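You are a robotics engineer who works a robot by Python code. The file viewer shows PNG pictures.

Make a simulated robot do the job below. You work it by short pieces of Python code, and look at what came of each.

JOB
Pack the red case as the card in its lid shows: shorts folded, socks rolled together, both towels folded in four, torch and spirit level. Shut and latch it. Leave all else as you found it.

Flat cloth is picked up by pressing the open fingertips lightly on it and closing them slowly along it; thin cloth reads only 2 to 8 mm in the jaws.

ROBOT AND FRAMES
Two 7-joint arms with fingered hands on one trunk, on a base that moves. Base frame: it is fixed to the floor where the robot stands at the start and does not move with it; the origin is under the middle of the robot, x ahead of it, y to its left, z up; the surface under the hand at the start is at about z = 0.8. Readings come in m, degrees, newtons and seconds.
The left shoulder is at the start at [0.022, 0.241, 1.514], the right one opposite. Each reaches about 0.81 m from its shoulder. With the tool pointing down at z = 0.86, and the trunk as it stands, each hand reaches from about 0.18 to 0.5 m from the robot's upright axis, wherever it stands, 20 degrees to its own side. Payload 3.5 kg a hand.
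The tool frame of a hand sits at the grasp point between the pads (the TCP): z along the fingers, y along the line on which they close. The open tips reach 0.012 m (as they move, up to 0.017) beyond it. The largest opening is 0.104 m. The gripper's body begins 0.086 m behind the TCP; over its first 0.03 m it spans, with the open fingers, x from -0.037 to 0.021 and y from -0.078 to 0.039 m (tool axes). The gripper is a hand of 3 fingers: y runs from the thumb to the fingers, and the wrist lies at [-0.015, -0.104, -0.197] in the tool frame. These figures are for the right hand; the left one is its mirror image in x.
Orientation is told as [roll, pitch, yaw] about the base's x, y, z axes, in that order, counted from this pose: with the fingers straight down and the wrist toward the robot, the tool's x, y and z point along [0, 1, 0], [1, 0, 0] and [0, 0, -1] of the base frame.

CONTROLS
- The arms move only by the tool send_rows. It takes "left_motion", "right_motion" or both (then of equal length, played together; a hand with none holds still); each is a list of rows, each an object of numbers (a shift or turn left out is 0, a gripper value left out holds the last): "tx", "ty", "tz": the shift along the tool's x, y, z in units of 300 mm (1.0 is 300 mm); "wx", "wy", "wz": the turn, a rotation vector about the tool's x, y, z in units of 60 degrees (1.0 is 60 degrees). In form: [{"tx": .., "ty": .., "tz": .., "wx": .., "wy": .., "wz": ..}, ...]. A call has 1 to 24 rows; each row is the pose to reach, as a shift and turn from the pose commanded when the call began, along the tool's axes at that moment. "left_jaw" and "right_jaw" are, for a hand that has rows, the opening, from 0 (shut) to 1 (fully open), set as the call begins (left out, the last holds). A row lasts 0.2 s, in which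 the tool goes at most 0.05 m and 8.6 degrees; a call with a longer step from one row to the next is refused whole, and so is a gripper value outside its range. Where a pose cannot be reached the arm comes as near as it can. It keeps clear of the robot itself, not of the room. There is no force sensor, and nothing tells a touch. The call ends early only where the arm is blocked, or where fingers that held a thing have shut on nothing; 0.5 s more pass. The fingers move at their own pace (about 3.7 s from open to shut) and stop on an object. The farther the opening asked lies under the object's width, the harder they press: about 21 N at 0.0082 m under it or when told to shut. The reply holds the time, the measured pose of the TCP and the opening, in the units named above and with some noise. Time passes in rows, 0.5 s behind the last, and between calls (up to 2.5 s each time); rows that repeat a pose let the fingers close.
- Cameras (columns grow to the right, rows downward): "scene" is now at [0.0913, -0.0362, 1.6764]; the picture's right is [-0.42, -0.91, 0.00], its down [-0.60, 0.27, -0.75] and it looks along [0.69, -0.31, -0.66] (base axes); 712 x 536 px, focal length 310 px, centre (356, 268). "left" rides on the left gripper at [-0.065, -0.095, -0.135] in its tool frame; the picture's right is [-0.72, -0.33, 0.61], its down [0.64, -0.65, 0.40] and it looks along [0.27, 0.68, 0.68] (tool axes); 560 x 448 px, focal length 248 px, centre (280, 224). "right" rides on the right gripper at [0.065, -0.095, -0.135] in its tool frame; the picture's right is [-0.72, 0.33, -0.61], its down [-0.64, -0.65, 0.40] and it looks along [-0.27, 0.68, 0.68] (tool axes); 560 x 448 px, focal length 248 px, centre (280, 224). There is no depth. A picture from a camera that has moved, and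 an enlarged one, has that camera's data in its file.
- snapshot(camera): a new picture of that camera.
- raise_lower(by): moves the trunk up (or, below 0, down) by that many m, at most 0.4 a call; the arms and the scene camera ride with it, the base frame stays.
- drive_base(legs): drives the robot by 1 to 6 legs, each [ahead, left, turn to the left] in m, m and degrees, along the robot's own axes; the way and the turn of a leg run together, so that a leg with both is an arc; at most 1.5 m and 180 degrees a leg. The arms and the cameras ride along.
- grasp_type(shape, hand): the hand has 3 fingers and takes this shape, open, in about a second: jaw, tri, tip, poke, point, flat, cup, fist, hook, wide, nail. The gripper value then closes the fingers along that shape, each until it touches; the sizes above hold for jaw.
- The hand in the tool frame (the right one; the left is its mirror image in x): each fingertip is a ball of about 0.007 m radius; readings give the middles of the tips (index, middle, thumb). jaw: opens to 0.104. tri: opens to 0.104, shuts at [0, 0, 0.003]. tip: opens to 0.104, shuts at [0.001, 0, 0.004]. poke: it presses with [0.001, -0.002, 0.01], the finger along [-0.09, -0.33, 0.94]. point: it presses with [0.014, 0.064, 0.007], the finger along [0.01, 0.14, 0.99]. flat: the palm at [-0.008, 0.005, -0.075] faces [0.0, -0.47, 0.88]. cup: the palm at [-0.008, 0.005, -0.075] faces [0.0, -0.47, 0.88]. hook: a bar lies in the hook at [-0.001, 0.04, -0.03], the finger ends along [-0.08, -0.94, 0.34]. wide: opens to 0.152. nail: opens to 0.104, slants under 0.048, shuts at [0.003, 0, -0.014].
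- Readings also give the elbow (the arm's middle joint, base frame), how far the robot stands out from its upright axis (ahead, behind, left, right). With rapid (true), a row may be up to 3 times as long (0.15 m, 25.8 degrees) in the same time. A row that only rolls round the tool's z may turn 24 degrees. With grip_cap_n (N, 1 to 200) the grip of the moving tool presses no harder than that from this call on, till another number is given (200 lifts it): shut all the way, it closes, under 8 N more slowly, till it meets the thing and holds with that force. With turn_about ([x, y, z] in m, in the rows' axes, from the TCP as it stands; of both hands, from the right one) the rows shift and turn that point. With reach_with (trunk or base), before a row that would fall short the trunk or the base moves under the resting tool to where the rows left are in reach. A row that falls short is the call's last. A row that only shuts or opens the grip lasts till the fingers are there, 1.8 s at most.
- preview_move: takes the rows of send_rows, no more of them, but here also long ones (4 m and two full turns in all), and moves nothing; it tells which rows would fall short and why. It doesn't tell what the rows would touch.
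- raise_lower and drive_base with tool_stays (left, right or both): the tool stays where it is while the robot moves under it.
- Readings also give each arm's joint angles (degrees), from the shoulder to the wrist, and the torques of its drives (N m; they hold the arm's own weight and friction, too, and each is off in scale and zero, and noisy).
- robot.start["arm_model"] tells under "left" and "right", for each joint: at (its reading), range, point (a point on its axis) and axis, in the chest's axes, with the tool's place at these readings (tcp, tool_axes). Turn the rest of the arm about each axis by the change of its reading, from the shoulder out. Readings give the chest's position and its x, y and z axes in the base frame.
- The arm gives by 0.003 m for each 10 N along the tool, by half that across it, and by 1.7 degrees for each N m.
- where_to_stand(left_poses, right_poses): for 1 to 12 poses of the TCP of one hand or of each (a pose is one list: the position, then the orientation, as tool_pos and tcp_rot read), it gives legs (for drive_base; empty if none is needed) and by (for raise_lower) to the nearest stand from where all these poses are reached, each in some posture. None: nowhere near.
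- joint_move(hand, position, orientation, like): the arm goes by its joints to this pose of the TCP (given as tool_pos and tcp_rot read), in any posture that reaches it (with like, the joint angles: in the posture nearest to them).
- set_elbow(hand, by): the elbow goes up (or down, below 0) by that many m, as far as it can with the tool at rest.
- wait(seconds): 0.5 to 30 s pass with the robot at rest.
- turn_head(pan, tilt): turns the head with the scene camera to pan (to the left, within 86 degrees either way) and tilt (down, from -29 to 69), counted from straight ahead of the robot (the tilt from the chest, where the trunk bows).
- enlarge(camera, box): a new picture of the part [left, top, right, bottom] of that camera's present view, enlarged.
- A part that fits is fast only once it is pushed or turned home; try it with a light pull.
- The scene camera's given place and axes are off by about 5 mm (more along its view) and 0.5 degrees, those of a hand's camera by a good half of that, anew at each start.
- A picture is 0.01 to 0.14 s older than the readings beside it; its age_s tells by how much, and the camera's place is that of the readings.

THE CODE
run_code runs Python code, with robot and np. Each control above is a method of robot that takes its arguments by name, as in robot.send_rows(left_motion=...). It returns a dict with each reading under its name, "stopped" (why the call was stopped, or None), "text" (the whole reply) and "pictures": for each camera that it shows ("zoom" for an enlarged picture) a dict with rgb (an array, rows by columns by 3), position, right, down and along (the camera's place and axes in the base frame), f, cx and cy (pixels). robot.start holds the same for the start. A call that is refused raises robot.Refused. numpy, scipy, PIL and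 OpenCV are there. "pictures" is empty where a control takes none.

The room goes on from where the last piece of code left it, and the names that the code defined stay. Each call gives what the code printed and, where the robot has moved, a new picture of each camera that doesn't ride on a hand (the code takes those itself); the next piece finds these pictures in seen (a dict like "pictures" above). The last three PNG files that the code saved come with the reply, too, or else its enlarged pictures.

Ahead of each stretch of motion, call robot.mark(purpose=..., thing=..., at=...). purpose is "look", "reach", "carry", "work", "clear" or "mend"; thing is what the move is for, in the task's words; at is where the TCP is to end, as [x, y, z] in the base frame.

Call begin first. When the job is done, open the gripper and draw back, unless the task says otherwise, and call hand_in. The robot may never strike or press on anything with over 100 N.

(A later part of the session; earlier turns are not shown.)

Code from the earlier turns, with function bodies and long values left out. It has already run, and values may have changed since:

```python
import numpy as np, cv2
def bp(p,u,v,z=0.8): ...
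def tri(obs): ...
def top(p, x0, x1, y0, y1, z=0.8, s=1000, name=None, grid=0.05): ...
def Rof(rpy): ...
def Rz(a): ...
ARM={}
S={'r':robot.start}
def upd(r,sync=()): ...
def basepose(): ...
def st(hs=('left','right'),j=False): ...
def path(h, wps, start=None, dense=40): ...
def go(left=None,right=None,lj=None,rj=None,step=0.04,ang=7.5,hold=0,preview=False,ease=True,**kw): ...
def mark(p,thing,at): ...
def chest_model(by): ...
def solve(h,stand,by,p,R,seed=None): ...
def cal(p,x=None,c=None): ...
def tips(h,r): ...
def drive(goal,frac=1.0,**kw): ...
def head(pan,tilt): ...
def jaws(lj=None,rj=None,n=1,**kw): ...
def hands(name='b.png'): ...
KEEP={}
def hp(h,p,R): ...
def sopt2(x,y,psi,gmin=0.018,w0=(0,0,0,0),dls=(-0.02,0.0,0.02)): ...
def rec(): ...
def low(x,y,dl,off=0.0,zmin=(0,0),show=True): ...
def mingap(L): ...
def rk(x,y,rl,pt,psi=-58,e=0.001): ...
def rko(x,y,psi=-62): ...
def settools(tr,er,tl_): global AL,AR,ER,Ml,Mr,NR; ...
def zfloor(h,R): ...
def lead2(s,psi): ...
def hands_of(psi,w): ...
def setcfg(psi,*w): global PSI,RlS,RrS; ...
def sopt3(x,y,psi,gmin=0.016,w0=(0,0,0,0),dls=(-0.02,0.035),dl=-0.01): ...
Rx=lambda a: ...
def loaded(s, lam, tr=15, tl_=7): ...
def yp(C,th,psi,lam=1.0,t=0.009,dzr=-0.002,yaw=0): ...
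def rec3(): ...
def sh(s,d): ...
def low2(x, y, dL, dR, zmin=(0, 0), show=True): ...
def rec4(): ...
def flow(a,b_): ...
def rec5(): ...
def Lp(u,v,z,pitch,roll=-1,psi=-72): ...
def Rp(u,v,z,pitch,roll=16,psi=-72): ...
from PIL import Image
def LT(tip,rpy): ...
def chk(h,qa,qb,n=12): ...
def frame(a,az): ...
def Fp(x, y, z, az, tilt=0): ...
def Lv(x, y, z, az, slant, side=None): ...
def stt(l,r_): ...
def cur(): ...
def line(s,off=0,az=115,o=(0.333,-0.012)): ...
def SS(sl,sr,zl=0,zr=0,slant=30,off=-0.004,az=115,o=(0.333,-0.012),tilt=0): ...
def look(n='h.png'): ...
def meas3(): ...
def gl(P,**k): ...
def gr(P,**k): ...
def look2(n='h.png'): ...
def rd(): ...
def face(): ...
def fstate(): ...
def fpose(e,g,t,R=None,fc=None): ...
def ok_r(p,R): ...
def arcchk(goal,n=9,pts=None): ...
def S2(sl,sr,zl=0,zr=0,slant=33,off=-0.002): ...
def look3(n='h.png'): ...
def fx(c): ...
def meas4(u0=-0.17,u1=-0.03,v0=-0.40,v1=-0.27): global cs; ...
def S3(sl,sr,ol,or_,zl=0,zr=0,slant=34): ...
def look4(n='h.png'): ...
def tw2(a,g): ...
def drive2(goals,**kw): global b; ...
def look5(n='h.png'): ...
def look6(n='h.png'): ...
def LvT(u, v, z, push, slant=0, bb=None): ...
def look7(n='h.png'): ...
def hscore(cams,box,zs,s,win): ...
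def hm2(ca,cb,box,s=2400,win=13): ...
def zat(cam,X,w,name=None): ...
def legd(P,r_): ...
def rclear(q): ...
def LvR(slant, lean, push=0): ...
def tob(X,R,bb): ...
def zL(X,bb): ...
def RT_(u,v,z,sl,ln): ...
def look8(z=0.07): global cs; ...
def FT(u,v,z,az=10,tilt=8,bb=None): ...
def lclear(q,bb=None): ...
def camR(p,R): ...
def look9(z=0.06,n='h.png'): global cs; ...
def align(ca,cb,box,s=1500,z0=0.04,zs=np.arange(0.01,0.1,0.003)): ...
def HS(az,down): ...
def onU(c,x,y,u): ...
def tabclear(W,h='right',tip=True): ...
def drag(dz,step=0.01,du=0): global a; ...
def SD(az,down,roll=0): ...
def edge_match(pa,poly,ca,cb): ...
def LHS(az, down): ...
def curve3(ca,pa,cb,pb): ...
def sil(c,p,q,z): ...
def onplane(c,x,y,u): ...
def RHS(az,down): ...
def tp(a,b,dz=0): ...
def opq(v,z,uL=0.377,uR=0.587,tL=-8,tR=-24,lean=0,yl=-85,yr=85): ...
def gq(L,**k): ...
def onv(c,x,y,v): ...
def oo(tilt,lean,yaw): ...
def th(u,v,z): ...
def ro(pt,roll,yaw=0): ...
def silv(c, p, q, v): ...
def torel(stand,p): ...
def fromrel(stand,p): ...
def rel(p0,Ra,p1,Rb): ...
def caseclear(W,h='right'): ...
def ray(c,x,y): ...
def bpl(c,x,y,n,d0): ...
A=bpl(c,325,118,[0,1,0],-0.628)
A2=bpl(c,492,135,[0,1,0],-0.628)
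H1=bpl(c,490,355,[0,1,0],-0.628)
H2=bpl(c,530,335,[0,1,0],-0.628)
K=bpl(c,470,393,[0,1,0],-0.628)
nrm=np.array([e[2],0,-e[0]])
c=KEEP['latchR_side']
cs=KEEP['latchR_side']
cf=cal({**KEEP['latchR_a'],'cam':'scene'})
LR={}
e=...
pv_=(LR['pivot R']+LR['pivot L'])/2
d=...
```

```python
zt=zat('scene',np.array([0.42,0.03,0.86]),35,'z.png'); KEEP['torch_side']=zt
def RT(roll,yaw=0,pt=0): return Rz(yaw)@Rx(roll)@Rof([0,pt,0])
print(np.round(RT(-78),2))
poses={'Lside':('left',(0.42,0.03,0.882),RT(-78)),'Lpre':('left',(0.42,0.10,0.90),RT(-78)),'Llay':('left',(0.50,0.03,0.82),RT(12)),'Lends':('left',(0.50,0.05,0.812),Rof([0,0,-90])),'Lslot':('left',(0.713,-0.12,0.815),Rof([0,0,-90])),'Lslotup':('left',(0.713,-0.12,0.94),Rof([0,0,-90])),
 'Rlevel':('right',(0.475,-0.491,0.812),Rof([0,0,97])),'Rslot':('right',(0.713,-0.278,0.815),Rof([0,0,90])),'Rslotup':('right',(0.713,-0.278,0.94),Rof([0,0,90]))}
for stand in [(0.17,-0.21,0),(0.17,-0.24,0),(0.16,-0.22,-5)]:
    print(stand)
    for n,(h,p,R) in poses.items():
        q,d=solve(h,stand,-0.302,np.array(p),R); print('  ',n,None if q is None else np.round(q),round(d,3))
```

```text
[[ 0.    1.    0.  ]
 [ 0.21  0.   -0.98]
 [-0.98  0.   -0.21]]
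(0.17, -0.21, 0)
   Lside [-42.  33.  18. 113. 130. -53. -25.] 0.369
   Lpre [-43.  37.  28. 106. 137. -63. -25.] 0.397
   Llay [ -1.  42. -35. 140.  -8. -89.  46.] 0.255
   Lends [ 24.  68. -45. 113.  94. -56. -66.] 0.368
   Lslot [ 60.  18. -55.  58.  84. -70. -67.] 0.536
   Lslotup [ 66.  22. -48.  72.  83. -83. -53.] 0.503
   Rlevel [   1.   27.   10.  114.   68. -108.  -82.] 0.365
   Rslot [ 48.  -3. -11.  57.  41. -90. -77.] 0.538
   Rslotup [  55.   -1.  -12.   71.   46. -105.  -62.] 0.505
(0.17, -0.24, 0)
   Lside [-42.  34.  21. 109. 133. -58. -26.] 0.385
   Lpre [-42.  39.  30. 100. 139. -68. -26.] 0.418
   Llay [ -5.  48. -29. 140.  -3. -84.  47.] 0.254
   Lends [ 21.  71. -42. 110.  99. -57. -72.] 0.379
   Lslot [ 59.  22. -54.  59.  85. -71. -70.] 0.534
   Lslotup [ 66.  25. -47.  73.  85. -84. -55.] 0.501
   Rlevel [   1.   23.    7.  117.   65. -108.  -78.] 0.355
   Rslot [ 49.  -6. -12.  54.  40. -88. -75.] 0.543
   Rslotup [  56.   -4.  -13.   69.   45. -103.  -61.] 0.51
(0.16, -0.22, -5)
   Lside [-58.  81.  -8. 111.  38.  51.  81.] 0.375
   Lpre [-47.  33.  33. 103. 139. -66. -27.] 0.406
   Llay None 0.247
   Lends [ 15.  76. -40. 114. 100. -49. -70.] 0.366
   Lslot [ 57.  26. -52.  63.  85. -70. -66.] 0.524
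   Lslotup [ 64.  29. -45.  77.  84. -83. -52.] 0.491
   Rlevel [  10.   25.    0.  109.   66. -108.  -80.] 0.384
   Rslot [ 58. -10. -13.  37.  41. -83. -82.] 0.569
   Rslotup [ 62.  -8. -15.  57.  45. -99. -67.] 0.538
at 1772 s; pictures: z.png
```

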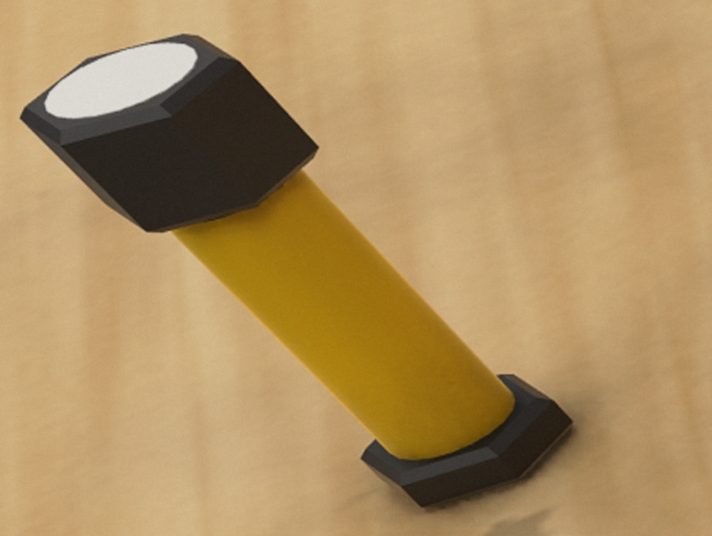

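```python
mark('reach','torch',(0.42,0.03,0.882))
r=drive2([(0.36,-1.03,66),(0.10,-0.95,50),(-0.02,-0.70,30),(0.0,-0.24,5)])
head(0,52)
st(j=True)
z=zat('scene',np.array([0.42,0.03,0.86]),40,'z.png')
ha,hb=hands('b.png')
```

```text
left T [0.535  0.0294 1.0099] rpy [  0.1 -28.  -23.4] err mm [0. 0. 0.] w 0.026
right T [ 0.5172 -0.5121  0.9653] rpy [  0.  -24.1  15.9] err mm [0. 0. 0.] w 0.0252
t 1779.2 base [ 0.0078 -0.2574  5.2   ] chest z 1.2125
left T [0.535  0.0295 1.01  ] rpy [  0.1 -28.  -23.4] err mm [0.  0.1 0.1] w 0.026
   q [116.2, 67.2, -128.2, 116.3, 12.8, -17.5, 82.1] tq [9.13, -2.53, 5.77, -0.15, -0.17, 0.16, 0.04] elbow [0.1597 0.2682 1.238 ]
right T [ 0.5172 -0.5122  0.9652] rpy [  0.  -24.1  15.8] err mm [-0.  -0.1 -0.1] w 0.0252
   q [51.9, 82.0, -66.5, 130.9, 12.3, -39.9, 73.3] tq [8.09, 7.91, 7.26, 2.13, -0.31, 0.17, 0.03] elbow [ 0.1736 -0.7794  1.17  ]
t 1780.6 base [ 0.0078 -0.2571  5.2   ] chest z 1.2125
at 1781 s; pictures: scene, z.png, b.png
```

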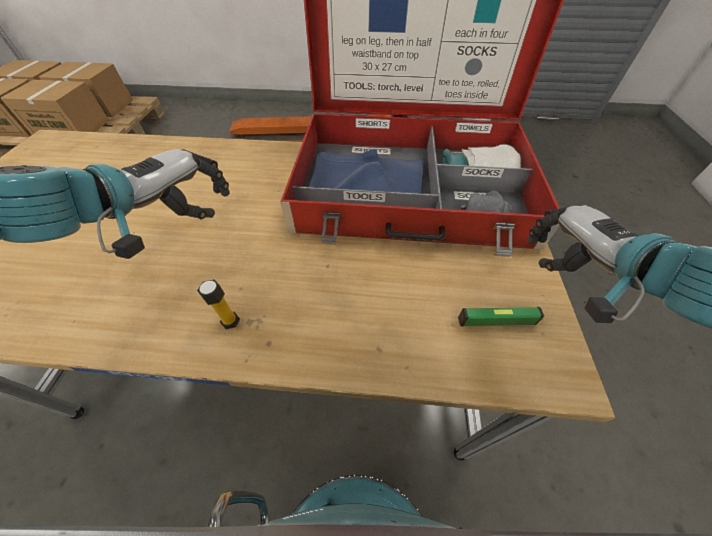

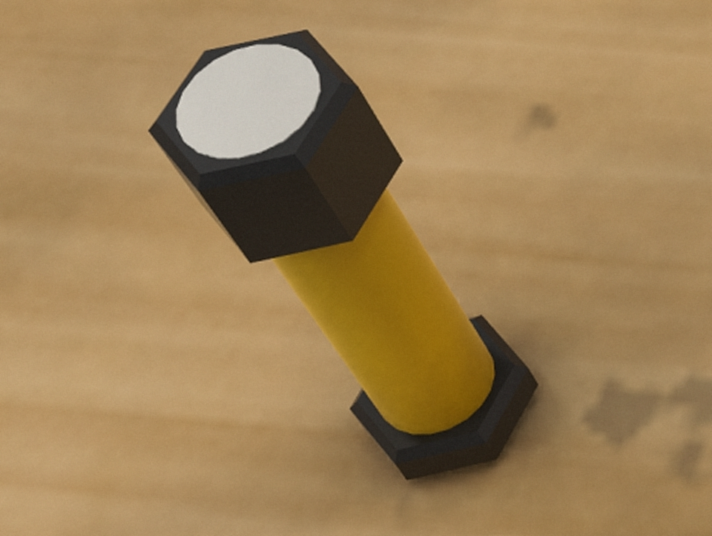

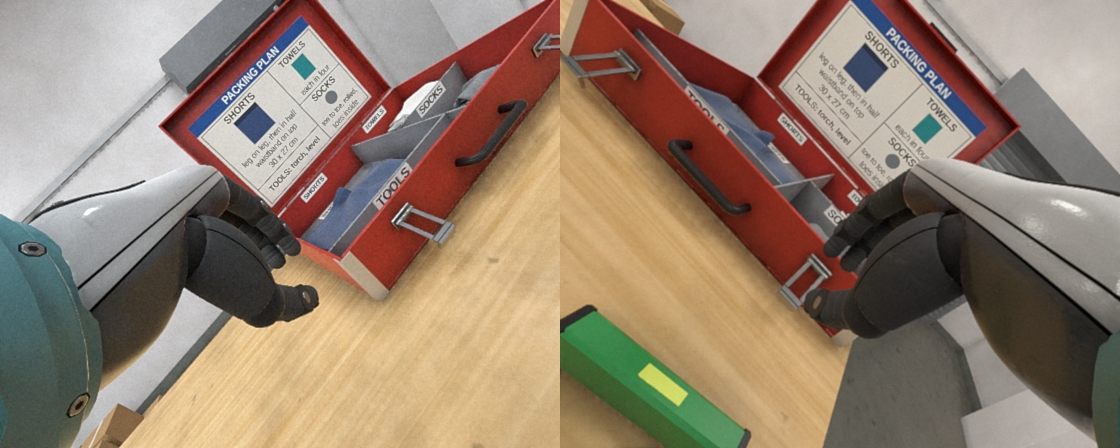

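```python
print('lens',bp(z,249,101,0.923),'base',bp(z,444,397,0.805))
X,e=tri([(z,249,101),(KEEP['torch_side'],121,80)]); print('lens tri',X,e)
print('hex corners',[np.round(bp(z,*q,0.920),4) for q in [(150,130),(205,51),(307,31),(357,85),(297,158),(198,180)]])
zc=zat('scene',np.array([0.72,-0.33,0.88]),150,'z.png')
top(zc,0.6,0.85,-0.68,0.02,z=0.90,s=1500,name='t.png')
zw=zat('scene',np.array([0.97,-0.53,0.85]),50,'z2.png')
```

```text
lens [0.4196 0.0279 0.923 ] base [0.4216 0.0304 0.805 ]
lens tri [0.4214 0.0298 0.9193] [array([1.3, 2.3]), array([ 0.5, -2.1])]
hex corners [array([0.4134, 0.0456, 0.92  ]), array([0.4318, 0.0427, 0.92  ]), array([0.4382, 0.0252, 0.92  ]), array([0.427, 0.011, 0.92 ]), array([0.4101, 0.016 , 0.92  ]), array([0.4036, 0.0322, 0.92  ])]
at 1781 s; pictures: z.png, t.png, z2.png
```

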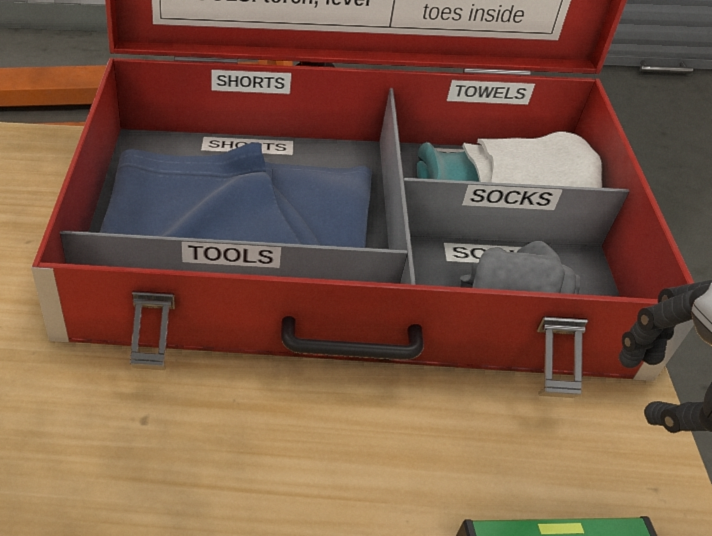

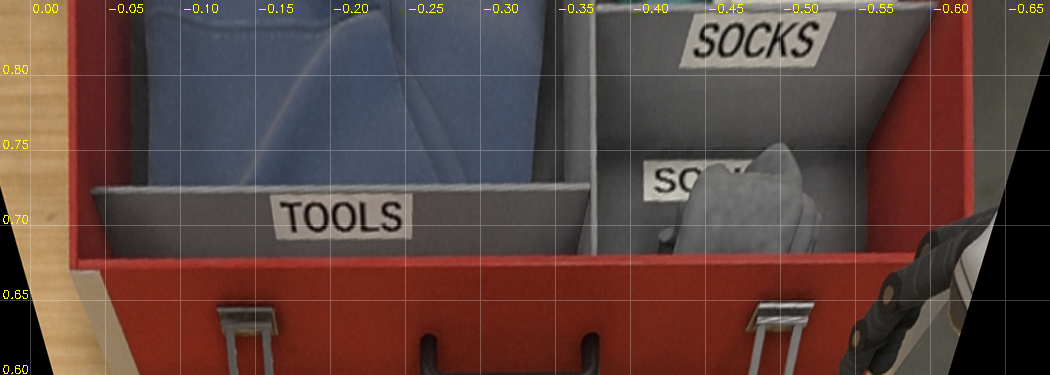

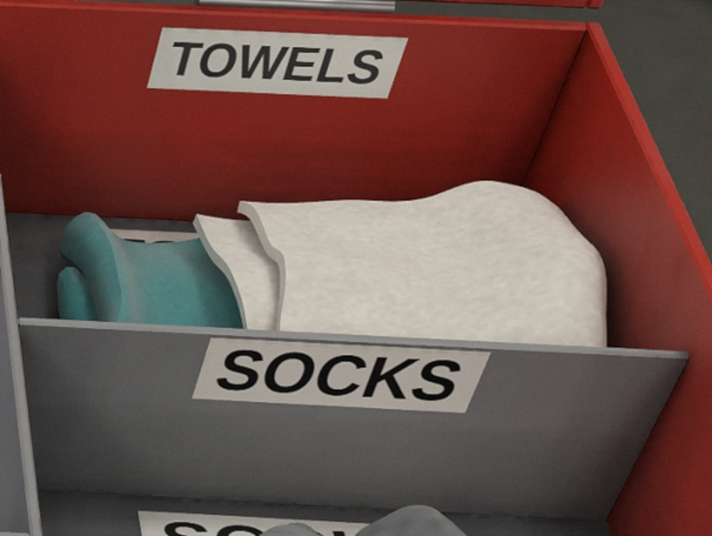

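```python
def RT(roll,yaw=0,pt=0): return Rz(yaw)@Rx(roll)@Rof([0,pt,0])
Rg=RT(-78,-9); pg=np.array([0.421,0.029,0.875])-0.002*Rg[:,2]
W=[((0.475,0.115,0.965),RT(-45,-15,-10)),(pg-0.075*Rg[:,2],Rg),(pg-0.035*Rg[:,2],Rg)]
mn=9
for p,R in path('left',W,dense=10):
    P,r_=hp('left',p,R); 
    P[[0,1,2,3]]+=0.015*R[:,1]; P[[6,7]]-=0.015*R[:,1]
    d=np.sqrt(np.sum((P[:,:2]-[0.421,0.029])**2,1)+np.maximum(P[:,2]-0.92,0)**2)-r_-0.018; mn=min(mn,d.min())
print('clear torch',mn,'table',tabclear(W,'left',tip=False))
pv=go(left=W,preview=True); print(pv)
if 'every row' in pv and mn>0.005:
    go(left=W,lj=0.06,step=0.025,ang=7)
    st(('left',),j=True); print(tips('left',S['r']))
    z=zat('scene',np.array([0.42,0.05,0.87]),60,'z.png')
    zl=zat('left',np.array([0.42,0.03,0.87]),120,'z2.png')
```

```text
clear torch 0.01997402724465624 table 0.048979121640348504
every row is in reach
left T [0.4265 0.0651 0.8832] rpy [-78.    0.1  -8.8] err mm [-0.2  0.3  0.5] w 0.0586
   q [72.5, 60.4, -119.3, 67.7, 27.3, 64.0, 119.7] tq [8.91, 3.91, 3.87, -0.37, 0.52, 0.65, -0.07] elbow [0.1755 0.2506 1.124 ]
t 1784.0 base [ 0.0078 -0.2571  5.2   ] chest z 1.2107
[[0.4628 0.054  0.8881]
 [0.4629 0.0575 0.8713]
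 [0.3886 0.0677 0.8808]]
at 1784 s; pictures: scene, z.png, z2.png
```

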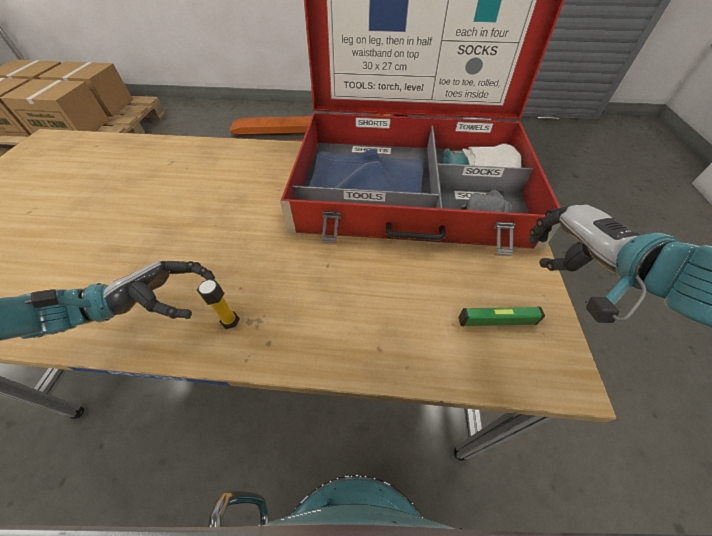

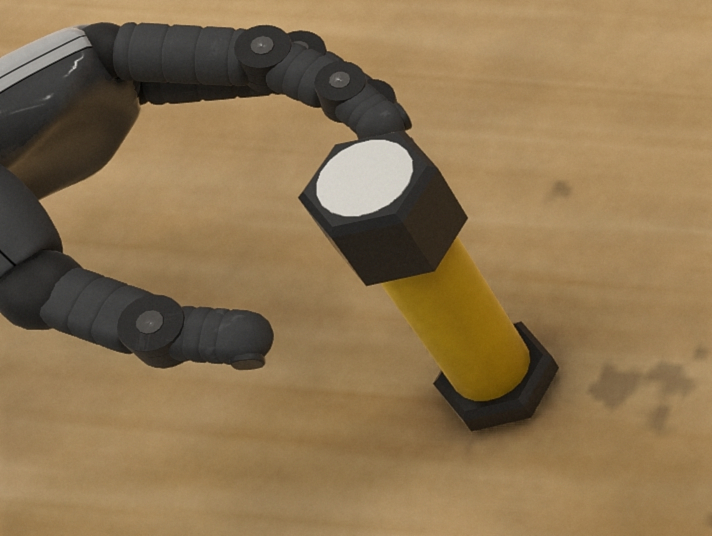

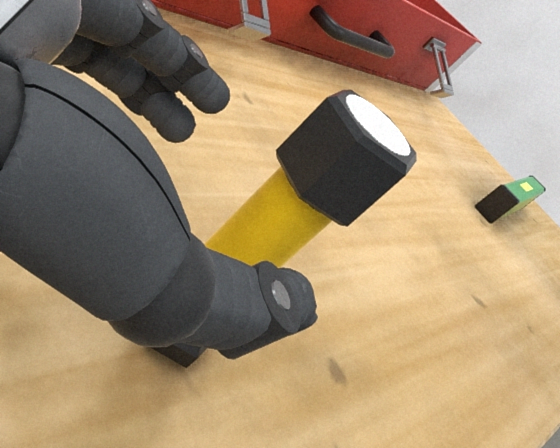

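```python
X,e=tri([(z,365,178),(zl,379,124)]); print(X,e)
if np.linalg.norm(X[:2]-[0.421,0.029])<0.005:
    pg=np.array([X[0],X[1],0.874])-0.001*Rg[:,2]
    go(left=[(pg,Rg)],lj=0.046,step=0.008,hold=1)
    print(tips('left',S['r']))
    jaws(lj=0.0,n=7,grip_cap_n=14)
    st(('left',)); print(tips('left',S['r']))
    z=zat('scene',np.array([0.42,0.04,0.87]),50,'z.png')
    zl=zat('left',np.array([0.42,0.03,0.87]),120,'z2.png')
```

```text
[0.422  0.0299 0.9203] [array([-0.1, -1.7]), array([0.2, 1.5])]
[[0.4509 0.0214 0.8791]
 [0.4517 0.0243 0.862 ]
 [0.3909 0.0324 0.8744]]
left T [0.4224 0.031  0.8745] rpy [-77.9   0.2  -8.8] err mm [0.2 0.1 0.3] w 0.0187
t 1788.4 base [ 0.0078 -0.2571  5.2   ] chest z 1.2107
[[0.4364 0.0239 0.8796]
 [0.4373 0.0271 0.8631]
 [0.4033 0.0305 0.8742]]
at 1788 s; pictures: scene, z.png, z2.png
```

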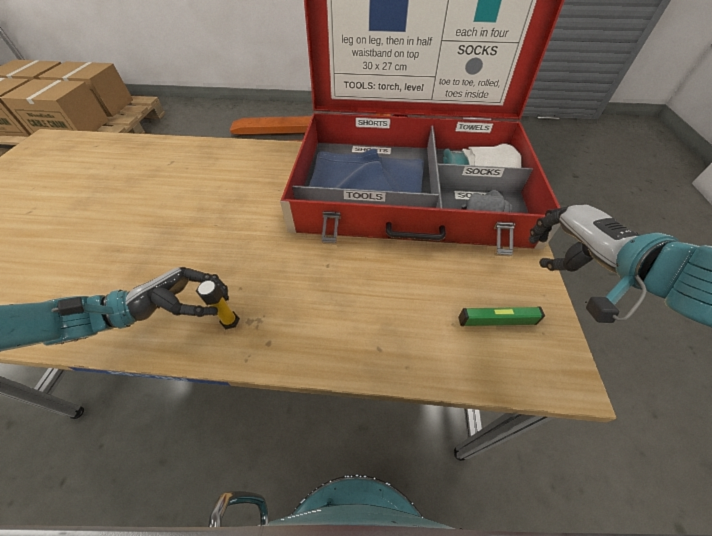

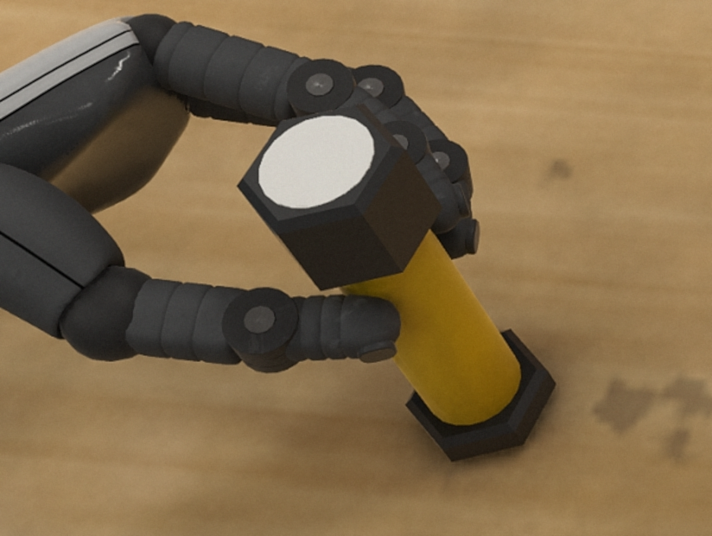

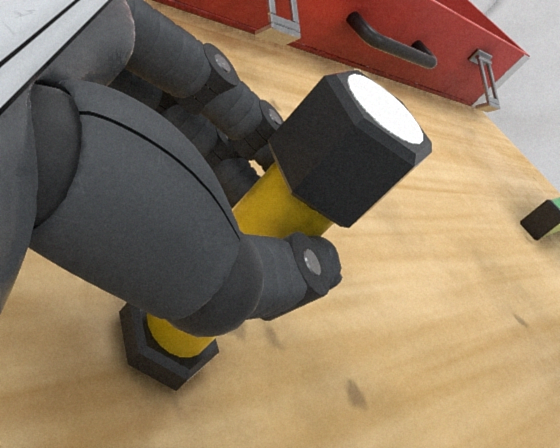

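```python
mark('carry','torch',(0.465,-0.01,0.819))
W=[((0.43,0.025,0.89),RT(-62,-8)),((0.455,0.0,0.865),RT(-8,-2)),((0.465,-0.01,0.832),RT(12,0))]
pv=go(left=W,preview=True); print(pv)
if 'every row' in pv:
    go(left=W,step=0.02,ang=7)
    st(('left',),j=True); print(tips('left',S['r']))
    z=zat('scene',np.array([0.465,0.0,0.83]),60,'z.png')
    zl=zat('left',np.array([0.465,0.0,0.83]),180,'z2.png')
```

```text
every row is in reach
left T [ 0.4649 -0.0098  0.8322] rpy [12.1  0.2  0.1] err mm [-0.1  0.2  0.2] w 0.0168
   q [95.4, 38.8, -126.0, 114.7, 28.6, -66.5, 93.5] tq [11.9, 0.2, 4.64, 0.36, -0.47, -0.25, -0.02] elbow [0.2815 0.1807 1.186 ]
t 1792.0 base [ 0.0078 -0.2571  5.2   ] chest z 1.2122
[[ 0.4798 -0.0149  0.8273]
 [ 0.4803  0.0016  0.8306]
 [ 0.4461 -0.0095  0.8289]]
at 1792 s; pictures: scene, z.png, z2.png
```

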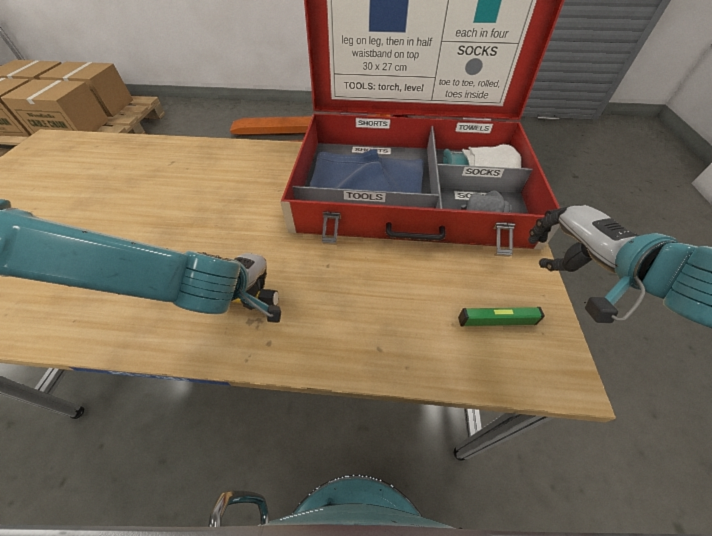

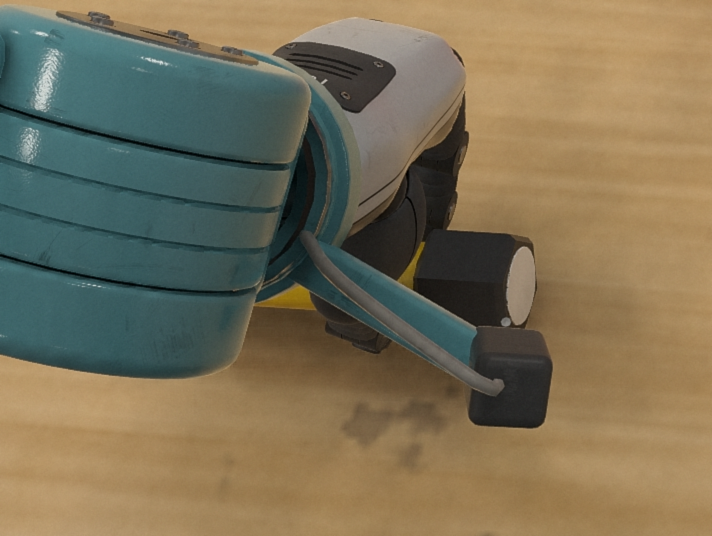

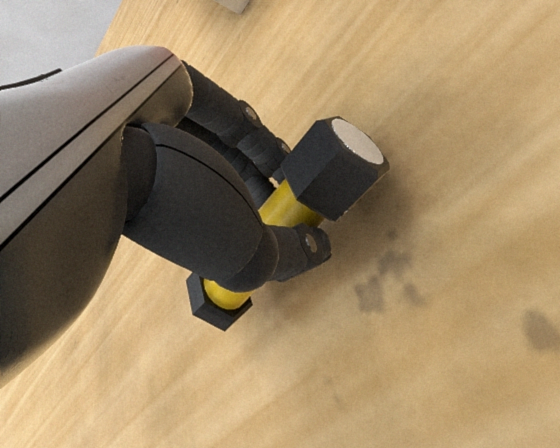

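```python
go(left=[((0.465,-0.01,0.8185),RT(12,0))],step=0.005)
st(('left',))
mark('reach','torch',(0.465,0.002,0.812))
go(left=[((0.465,-0.01,0.8195),RT(12,0))],lj=0.05,hold=4)
W=[((0.465,-0.012,0.86),RT(8,-5)),((0.465,0.002,0.875),Rof([0,0,-90]))]
pv=go(left=W,preview=True); print(pv)
go(left=W,lj=0.104,step=0.02,ang=8)
r=robot.grasp_type(shape='wide',hand='left'); upd(r)
st(('left',),j=True); print(S['r']['left_fingertips'],S['r']['left_shape'])
z=zat('scene',np.array([0.465,0.0,0.84]),75,'z.png')
zl=zat('left',np.array([0.465,0.0,0.83]),200,'z2.png')
```

```text
left T [ 0.4648 -0.0101  0.8186] rpy [12.2  0.2  0.1] err mm [-0.2 -0.1  0.1] w 0.0168
t 1793.1 base [ 0.0078 -0.2571  5.2   ] chest z 1.2122
every row is in reach
left T [0.4648 0.0024 0.8755] rpy [  0.1   0.1 -90.2] err mm [-0.2  0.4  0.5] w 0.1506
   q [91.2, 49.1, -107.6, 84.7, 127.6, -53.6, -78.9] tq [11.96, 1.0, 5.34, 0.03, 0.53, 0.07, 0.01] elbow [0.246  0.2166 1.179 ]
t 1798.6 base [ 0.0078 -0.2571  5.2   ] chest z 1.2127
[[-0.0057, 0.0805, -0.0133], [0.0108, 0.0823, -0.012], [-0.0005, -0.0829, -0.014]] wide
at 1799 s; pictures: scene, z.png, z2.png
```

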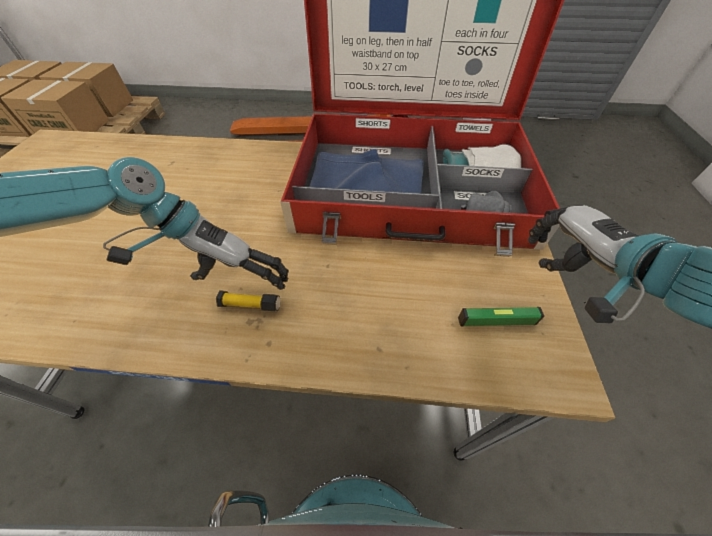

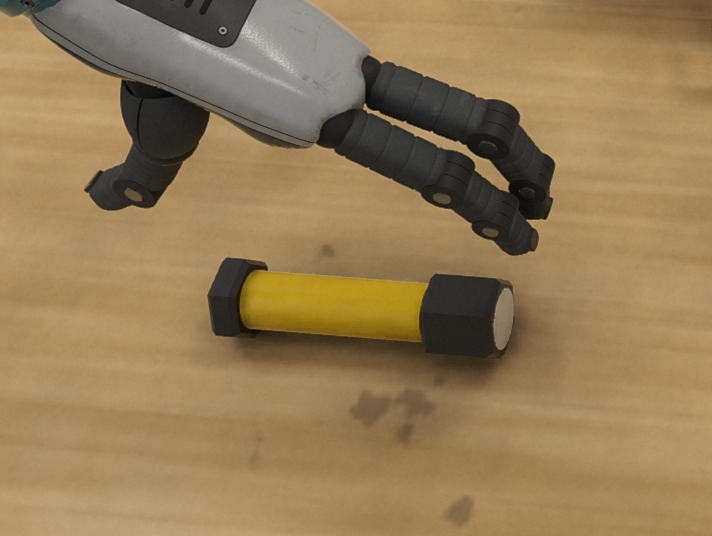

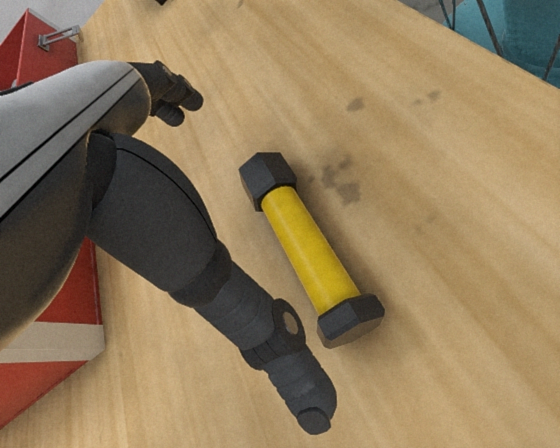

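```python
hd=bp(z,504,319,0.8175); tl=bp(zl,352,333,0.8175); print('head',hd,'tail',tl,np.linalg.norm(hd-tl))
print('body axis',bp(z,425,309,0.8175),bp(z,250,301,0.8175),bp(zl,281,201,0.8175),bp(zl,337,303,0.8175))
zv=zat('scene',np.array([0.475,-0.49,0.82]),60,'z.png'); KEEP['level_front']=zv
```

```text
head [ 0.4622 -0.0582  0.8175] tail [0.4632 0.064  0.8175] 0.12215531371870234
body axis [ 0.4637 -0.0237  0.8175] [0.4602 0.0512 0.8175] [ 0.4611 -0.0203  0.8175] [0.4622 0.049  0.8175]
at 1799 s; pictures: z.png
```

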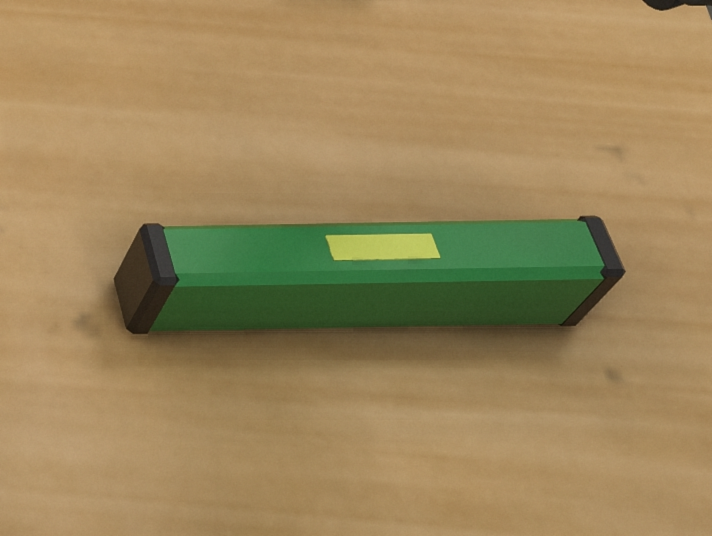

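```python
def wd(w): return w*0.104/0.152
go(left=[((0.460,0.003,0.84),Rof([0,0,-90])),((0.460,0.003,0.819),Rof([0,0,-90]))],lj=wd(0.138),step=0.012,hold=1)
st(('left',)); print(S['r']['left_fingertips']); print(tips('left',S['r']))
z=zat('scene',np.array([0.462,0.0,0.84]),62,'z.png')
zl=zat('left',np.array([0.462,0.03,0.83]),200,'z2.png')
```

```text
left T [0.4604 0.003  0.8191] rpy [  0.1   0.1 -90.2] err mm [0.4 0.  0.1] w 0.139
t 1800.5 base [ 0.0078 -0.2571  5.2   ] chest z 1.2117
[[-0.0057, 0.075, -0.0078], [0.0111, 0.0766, -0.0073], [0.0005, -0.0766, -0.0088]]
[[ 0.4544 -0.072   0.8268]
 [ 0.4712 -0.0736  0.8263]
 [ 0.4611  0.0796  0.828 ]]
at 1801 s; pictures: scene, z.png, z2.png
```

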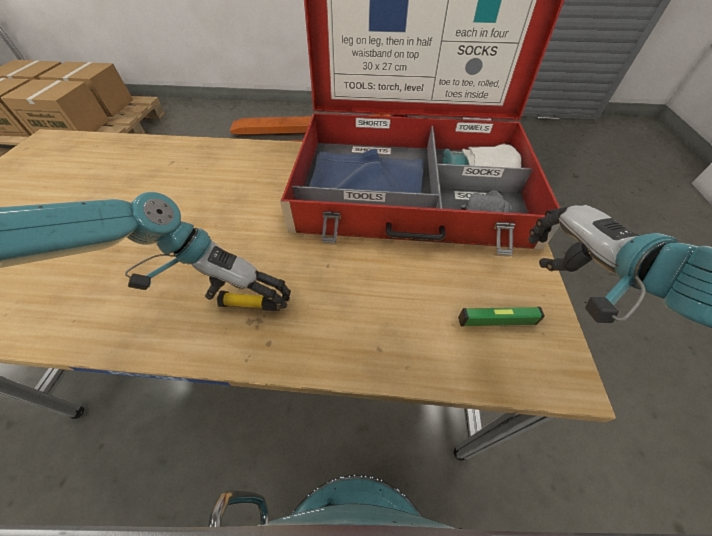

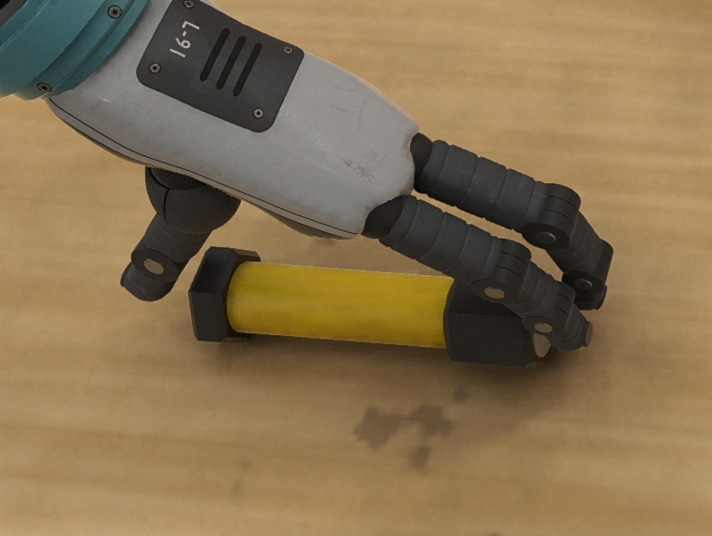

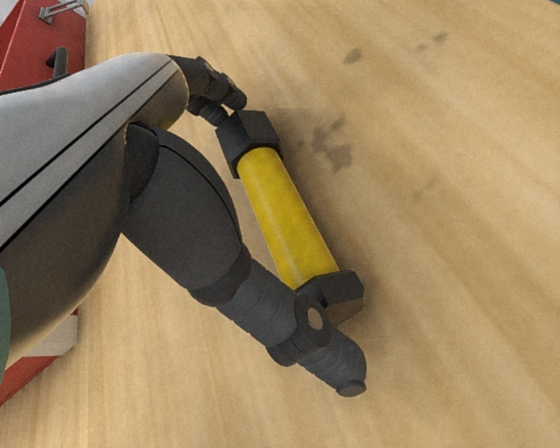

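```python
for n,q,u in [('thumb DIP',(154,267),0.452),('index DIP',(542,327),0.4465),('index PIP',(495,292),0.445),('mid DIP',(582,284),0.4635),('mid PIP',(546,238),0.462)]:
    print(n,np.round(bpl(z,*q,[1,0,0],u),4))
print(tri([(z,154,267),(zl,315,318)]))
```

```text
thumb DIP [0.452  0.0649 0.848 ]
index DIP [ 0.4465 -0.0681  0.8403]
index PIP [ 0.445  -0.0575  0.8625]
mid DIP [ 0.4635 -0.0777  0.8418]
mid PIP [ 0.462  -0.0715  0.8706]
(array([0.4541, 0.0671, 0.8445]), [array([ 0., -0.]), array([ 0., -0.])])
at 1801 s; pictures: none, as the robot has not moved
```

```python
go(left=[((0.460,0.0045,0.8165),Rof([0,0,-90]))],step=0.004)
jaws(lj=wd(0.10),n=5,grip_cap_n=8)
st(('left',)); print(S['r']['left_fingertips']); print(tips('left',S['r']))
za=zat('left',np.array([0.462,0.02,0.83]),150,'z2.png')
mark('carry','torch',(0.713,-0.12,0.822))
go(left=[((0.460,0.0045,0.832),Rof([0,0,-90]))],step=0.005)
st(('left',)); print(S['r']['left_fingertips'])
z=zat('scene',np.array([0.462,0.0,0.84]),62,'z.png')
zl=zat('left',np.array([0.462,0.02,0.8455]),150,'z3.png')
```

```text
left T [0.46   0.0038 0.8181] rpy [  0.1  -0.3 -90.2] err mm [ 0.  -0.7  1.6] w 0.1201
t 1802.7 base [ 0.0078 -0.2571  5.2   ] chest z 1.2117
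[[-0.0064, 0.0656, -0.0025], [0.011, 0.064, 0.0011], [-0.0002, -0.0683, -0.0031]]
[[ 0.4534 -0.0618  0.8209]
 [ 0.4708 -0.0603  0.8174]
 [ 0.4601  0.0721  0.8208]]
left T [0.4595 0.0048 0.8323] rpy [  0.1   0.1 -90.2] err mm [-0.5  0.3  0.3] w 0.1199
t 1804.1 base [ 0.0078 -0.2571  5.2   ] chest z 1.2117
[[-0.0066, 0.065, -0.0009], [0.011, 0.064, 0.0011], [-0.0009, -0.0672, -0.0034]]
at 1804 s; pictures: scene, z2.png, z.png, z3.png
```

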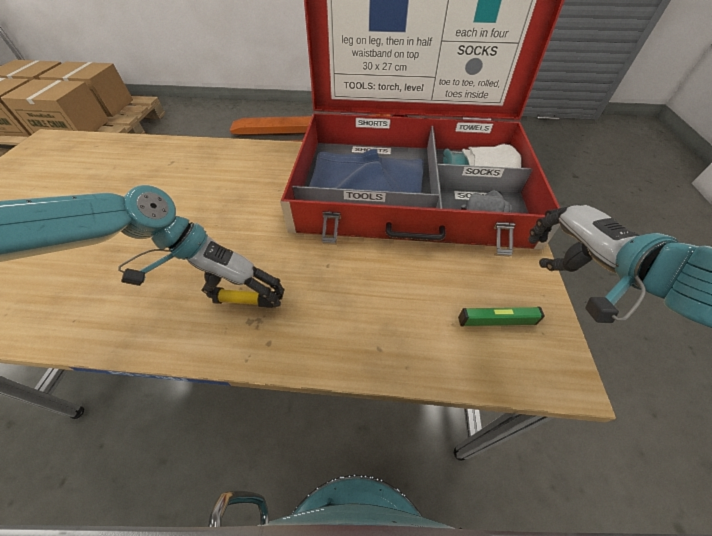

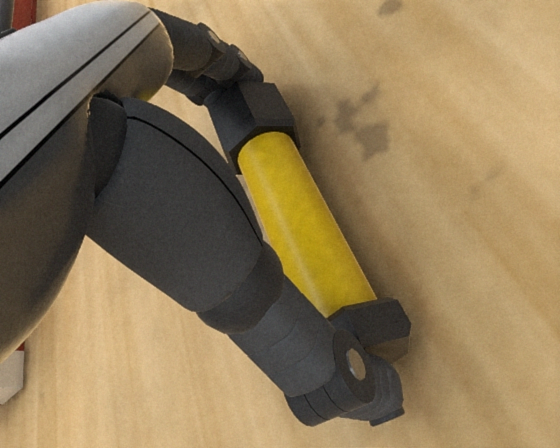

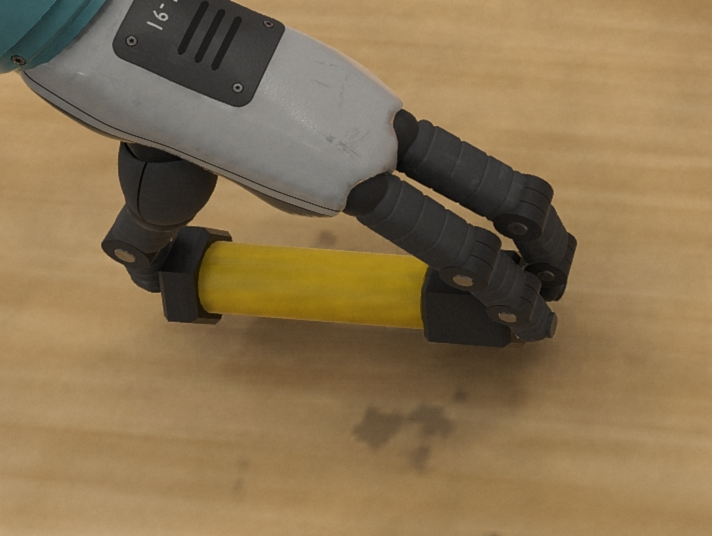

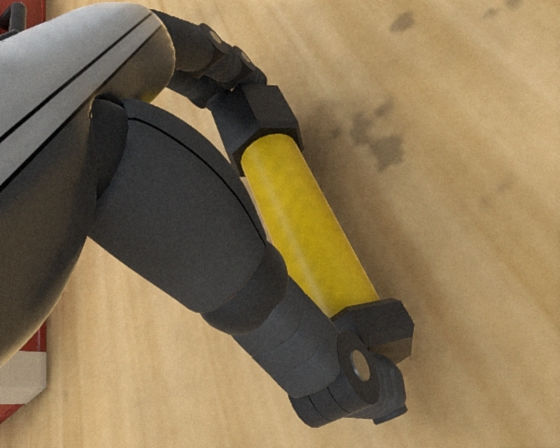

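```python
SF=(0.17,-0.23,0.0); b=basepose()
pt_=fromrel(b,torel(SF,(0.710,-0.12,0.955))); yw=-90+b[2]-SF[2]; print(pt_,yw)
W=[((0.47,-0.015,0.89),Rof([0,0,-89])),(pt_,Rof([0,0,yw]))]
pv=go(left=W,preview=True); print(pv)
if 'every row' in pv:
    go(left=W,step=0.025,ang=6)
    print(S['r']['left_width'],S['r']['left_fingertips'])
    drive(SF)
    print(S['r']['left_width'],S['r']['left_fingertips'])
    z=zat('scene',np.array([0.715,-0.17,0.89]),115,'z.png')
    zl=zat('left',np.array([0.71,-0.12,0.90]),220,'z2.png')
```

```text
[ 0.5356 -0.0986  0.955 ] -84.8
every row is in reach
0.1203 [[-0.0066, 0.0651, -0.001], [0.011, 0.064, 0.0011], [0.0002, -0.0682, -0.0038]]
left T [ 0.7074 -0.1218  0.9543] rpy [ -0.2  -0.1 -90.4] err mm [0. 0. 0.] w 0.1197
right T [ 0.6509 -0.5315  0.9648] rpy [ -0.  -24.1  10.5] err mm [0. 0. 0.] w 0.0252
t 1808.0 base [ 0.1665 -0.2297 -0.2   ] chest z 1.2125
0.1197 [[-0.0066, 0.0651, -0.001], [0.011, 0.064, 0.0011], [0.0002, -0.0682, -0.0038]]
at 1808 s; pictures: scene, z.png, z2.png
```

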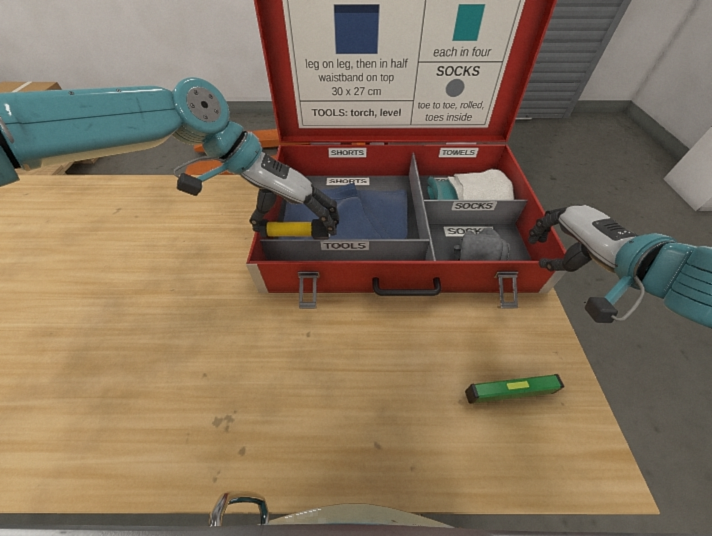

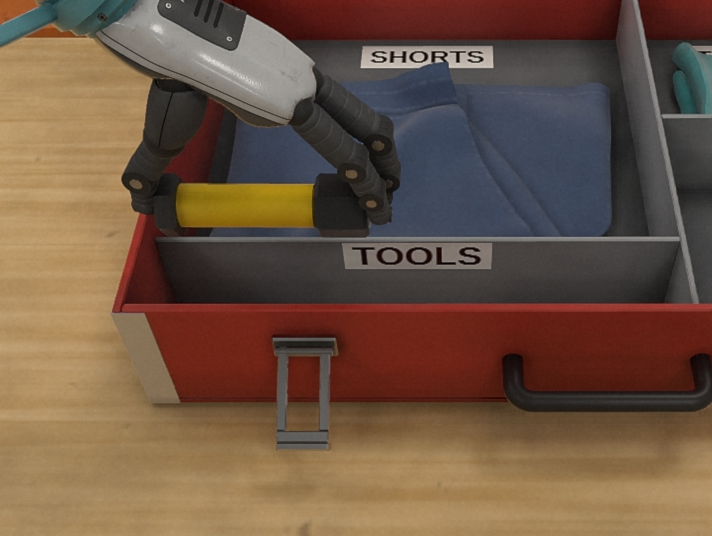

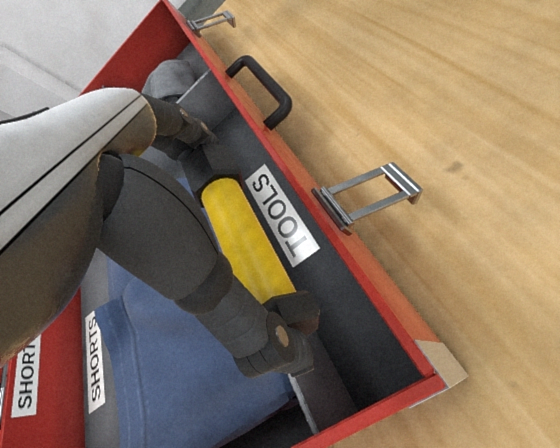

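```python
print('front inner corner',tri([(z,124,303),(zl,421,378)]))
print('divider left end',tri([(z,157,238),(zl,314,432)]))
print('front inner',bp(z,400,303,0.90),bp(zl,340,240,0.90),bp(zl,280,140,0.90))
print('divider',bp(z,400,239,0.882),bp(z,676,240,0.882),bp(zl,300,400,0.882),bp(zl,292,380,0.882))
print('left wall inner',bp(z,137,270,0.90),bp(zl,350,412,0.90))
print('long divider',bp(z,677,240,0.882),bp(z,692,300,0.882))
print('torch',bpl(z,178,205,[0,0,1],0.952),bpl(z,315,205,[0,0,1],0.952))
```

```text
front inner corner (array([ 0.6813, -0.03  ,  0.8971]), [array([-0.9,  0.5]), array([-1.5, -0.8])])
divider left end (array([ 0.7527, -0.031 ,  0.8777]), [array([-1. ,  1.1]), array([-1.8, -0.8])])
front inner [ 0.6804 -0.1979  0.9   ] [ 0.674  -0.1015  0.9   ] [ 0.6667 -0.1939  0.9   ]
divider [ 0.7498 -0.1941  0.882 ] [ 0.7501 -0.3761  0.882 ] [ 0.75   -0.0455  0.882 ] [ 0.7497 -0.0558  0.882 ]
left wall inner [ 0.7057 -0.034   0.9   ] [ 0.7186 -0.0302  0.9   ]
long divider [ 0.7501 -0.3768  0.882 ] [ 0.6988 -0.3792  0.882 ]
torch [ 0.7102 -0.0705  0.952 ] [ 0.7107 -0.1498  0.952 ]
at 1808 s; pictures: none, as the robot has not moved
```

```python
Rs=Rof([0,0,-90])
W=[((0.7125,-0.125,0.925),Rs),((0.7125,-0.125,0.845),Rs),((0.7125,-0.125,0.8255),Rs)]
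pv=go(left=W,preview=True); print(pv)
if 'every row' in pv:
    go(left=W,step=0.014)
    st(('left',),j=True); print(S['r']['left_fingertips'])
    zl=zat('left',np.array([0.713,-0.11,0.84]),220,'z2.png')
```

```text
every row is in reach
left T [ 0.7126 -0.1252  0.8257] rpy [  0.2  -0.1 -89.9] err mm [ 0.1 -0.2  0.2] w 0.1203
   q [82.9, 25.0, -103.9, 60.1, 127.7, -49.0, -74.5] tq [15.03, 0.85, 4.92, 0.28, 0.5, 0.22, 0.07] elbow [0.506  0.1107 1.134 ]
t 1810.6 base [ 0.167  -0.2296 -0.2   ] chest z 1.2128
[[-0.0068, 0.0634, -0.0015], [0.0122, 0.0631, 0.0008], [-0.0012, -0.0692, -0.0041]]
at 1811 s; pictures: scene, z2.png
```

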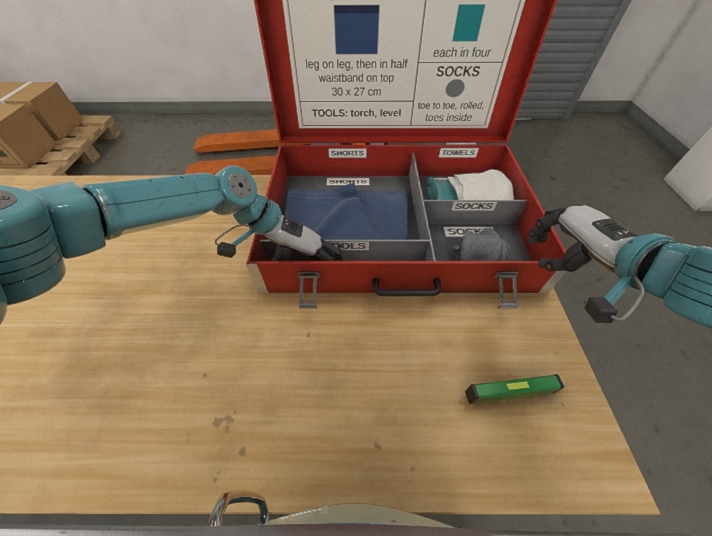

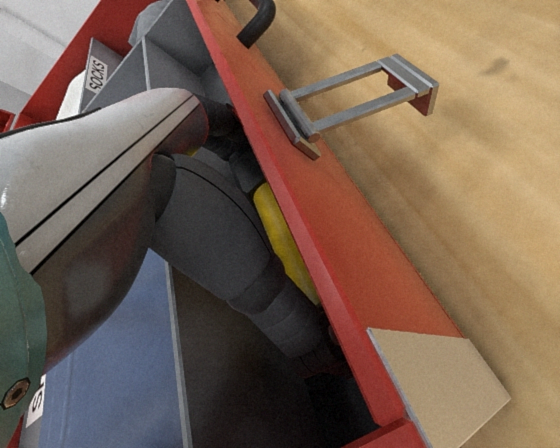

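```python
KEEP['latchL_side']=zat('left',np.array([0.645,-0.135,0.852]),110,'z3.png')
mark('clear','torch',(0.70,-0.10,0.96))
go(left=[((0.7125,-0.1255,0.8248),Rs)],lj=wd(0.137),hold=3)
print(S['r']['left_width'],S['r']['left_fingertips'])
go(left=[((0.7125,-0.1255,0.86),Rs),((0.7125,-0.1255,0.93),Rs),((0.70,-0.11,0.965),Rs)],step=0.018)
st(('left',))
zl=zat('left',np.array([0.713,-0.15,0.84]),200,'z2.png')
```

```text
0.1371 [[-0.0062, 0.0747, -0.0071], [0.0114, 0.0759, -0.0068], [0.0001, -0.0764, -0.0076]]
left T [ 0.6998 -0.1102  0.9655] rpy [  0.3  -0.1 -89.9] err mm [-0.2 -0.2  0.5] w 0.1371
t 1814.8 base [ 0.1669 -0.2296 -0.2   ] chest z 1.2123
at 1815 s; pictures: scene, z3.png, z2.png
```

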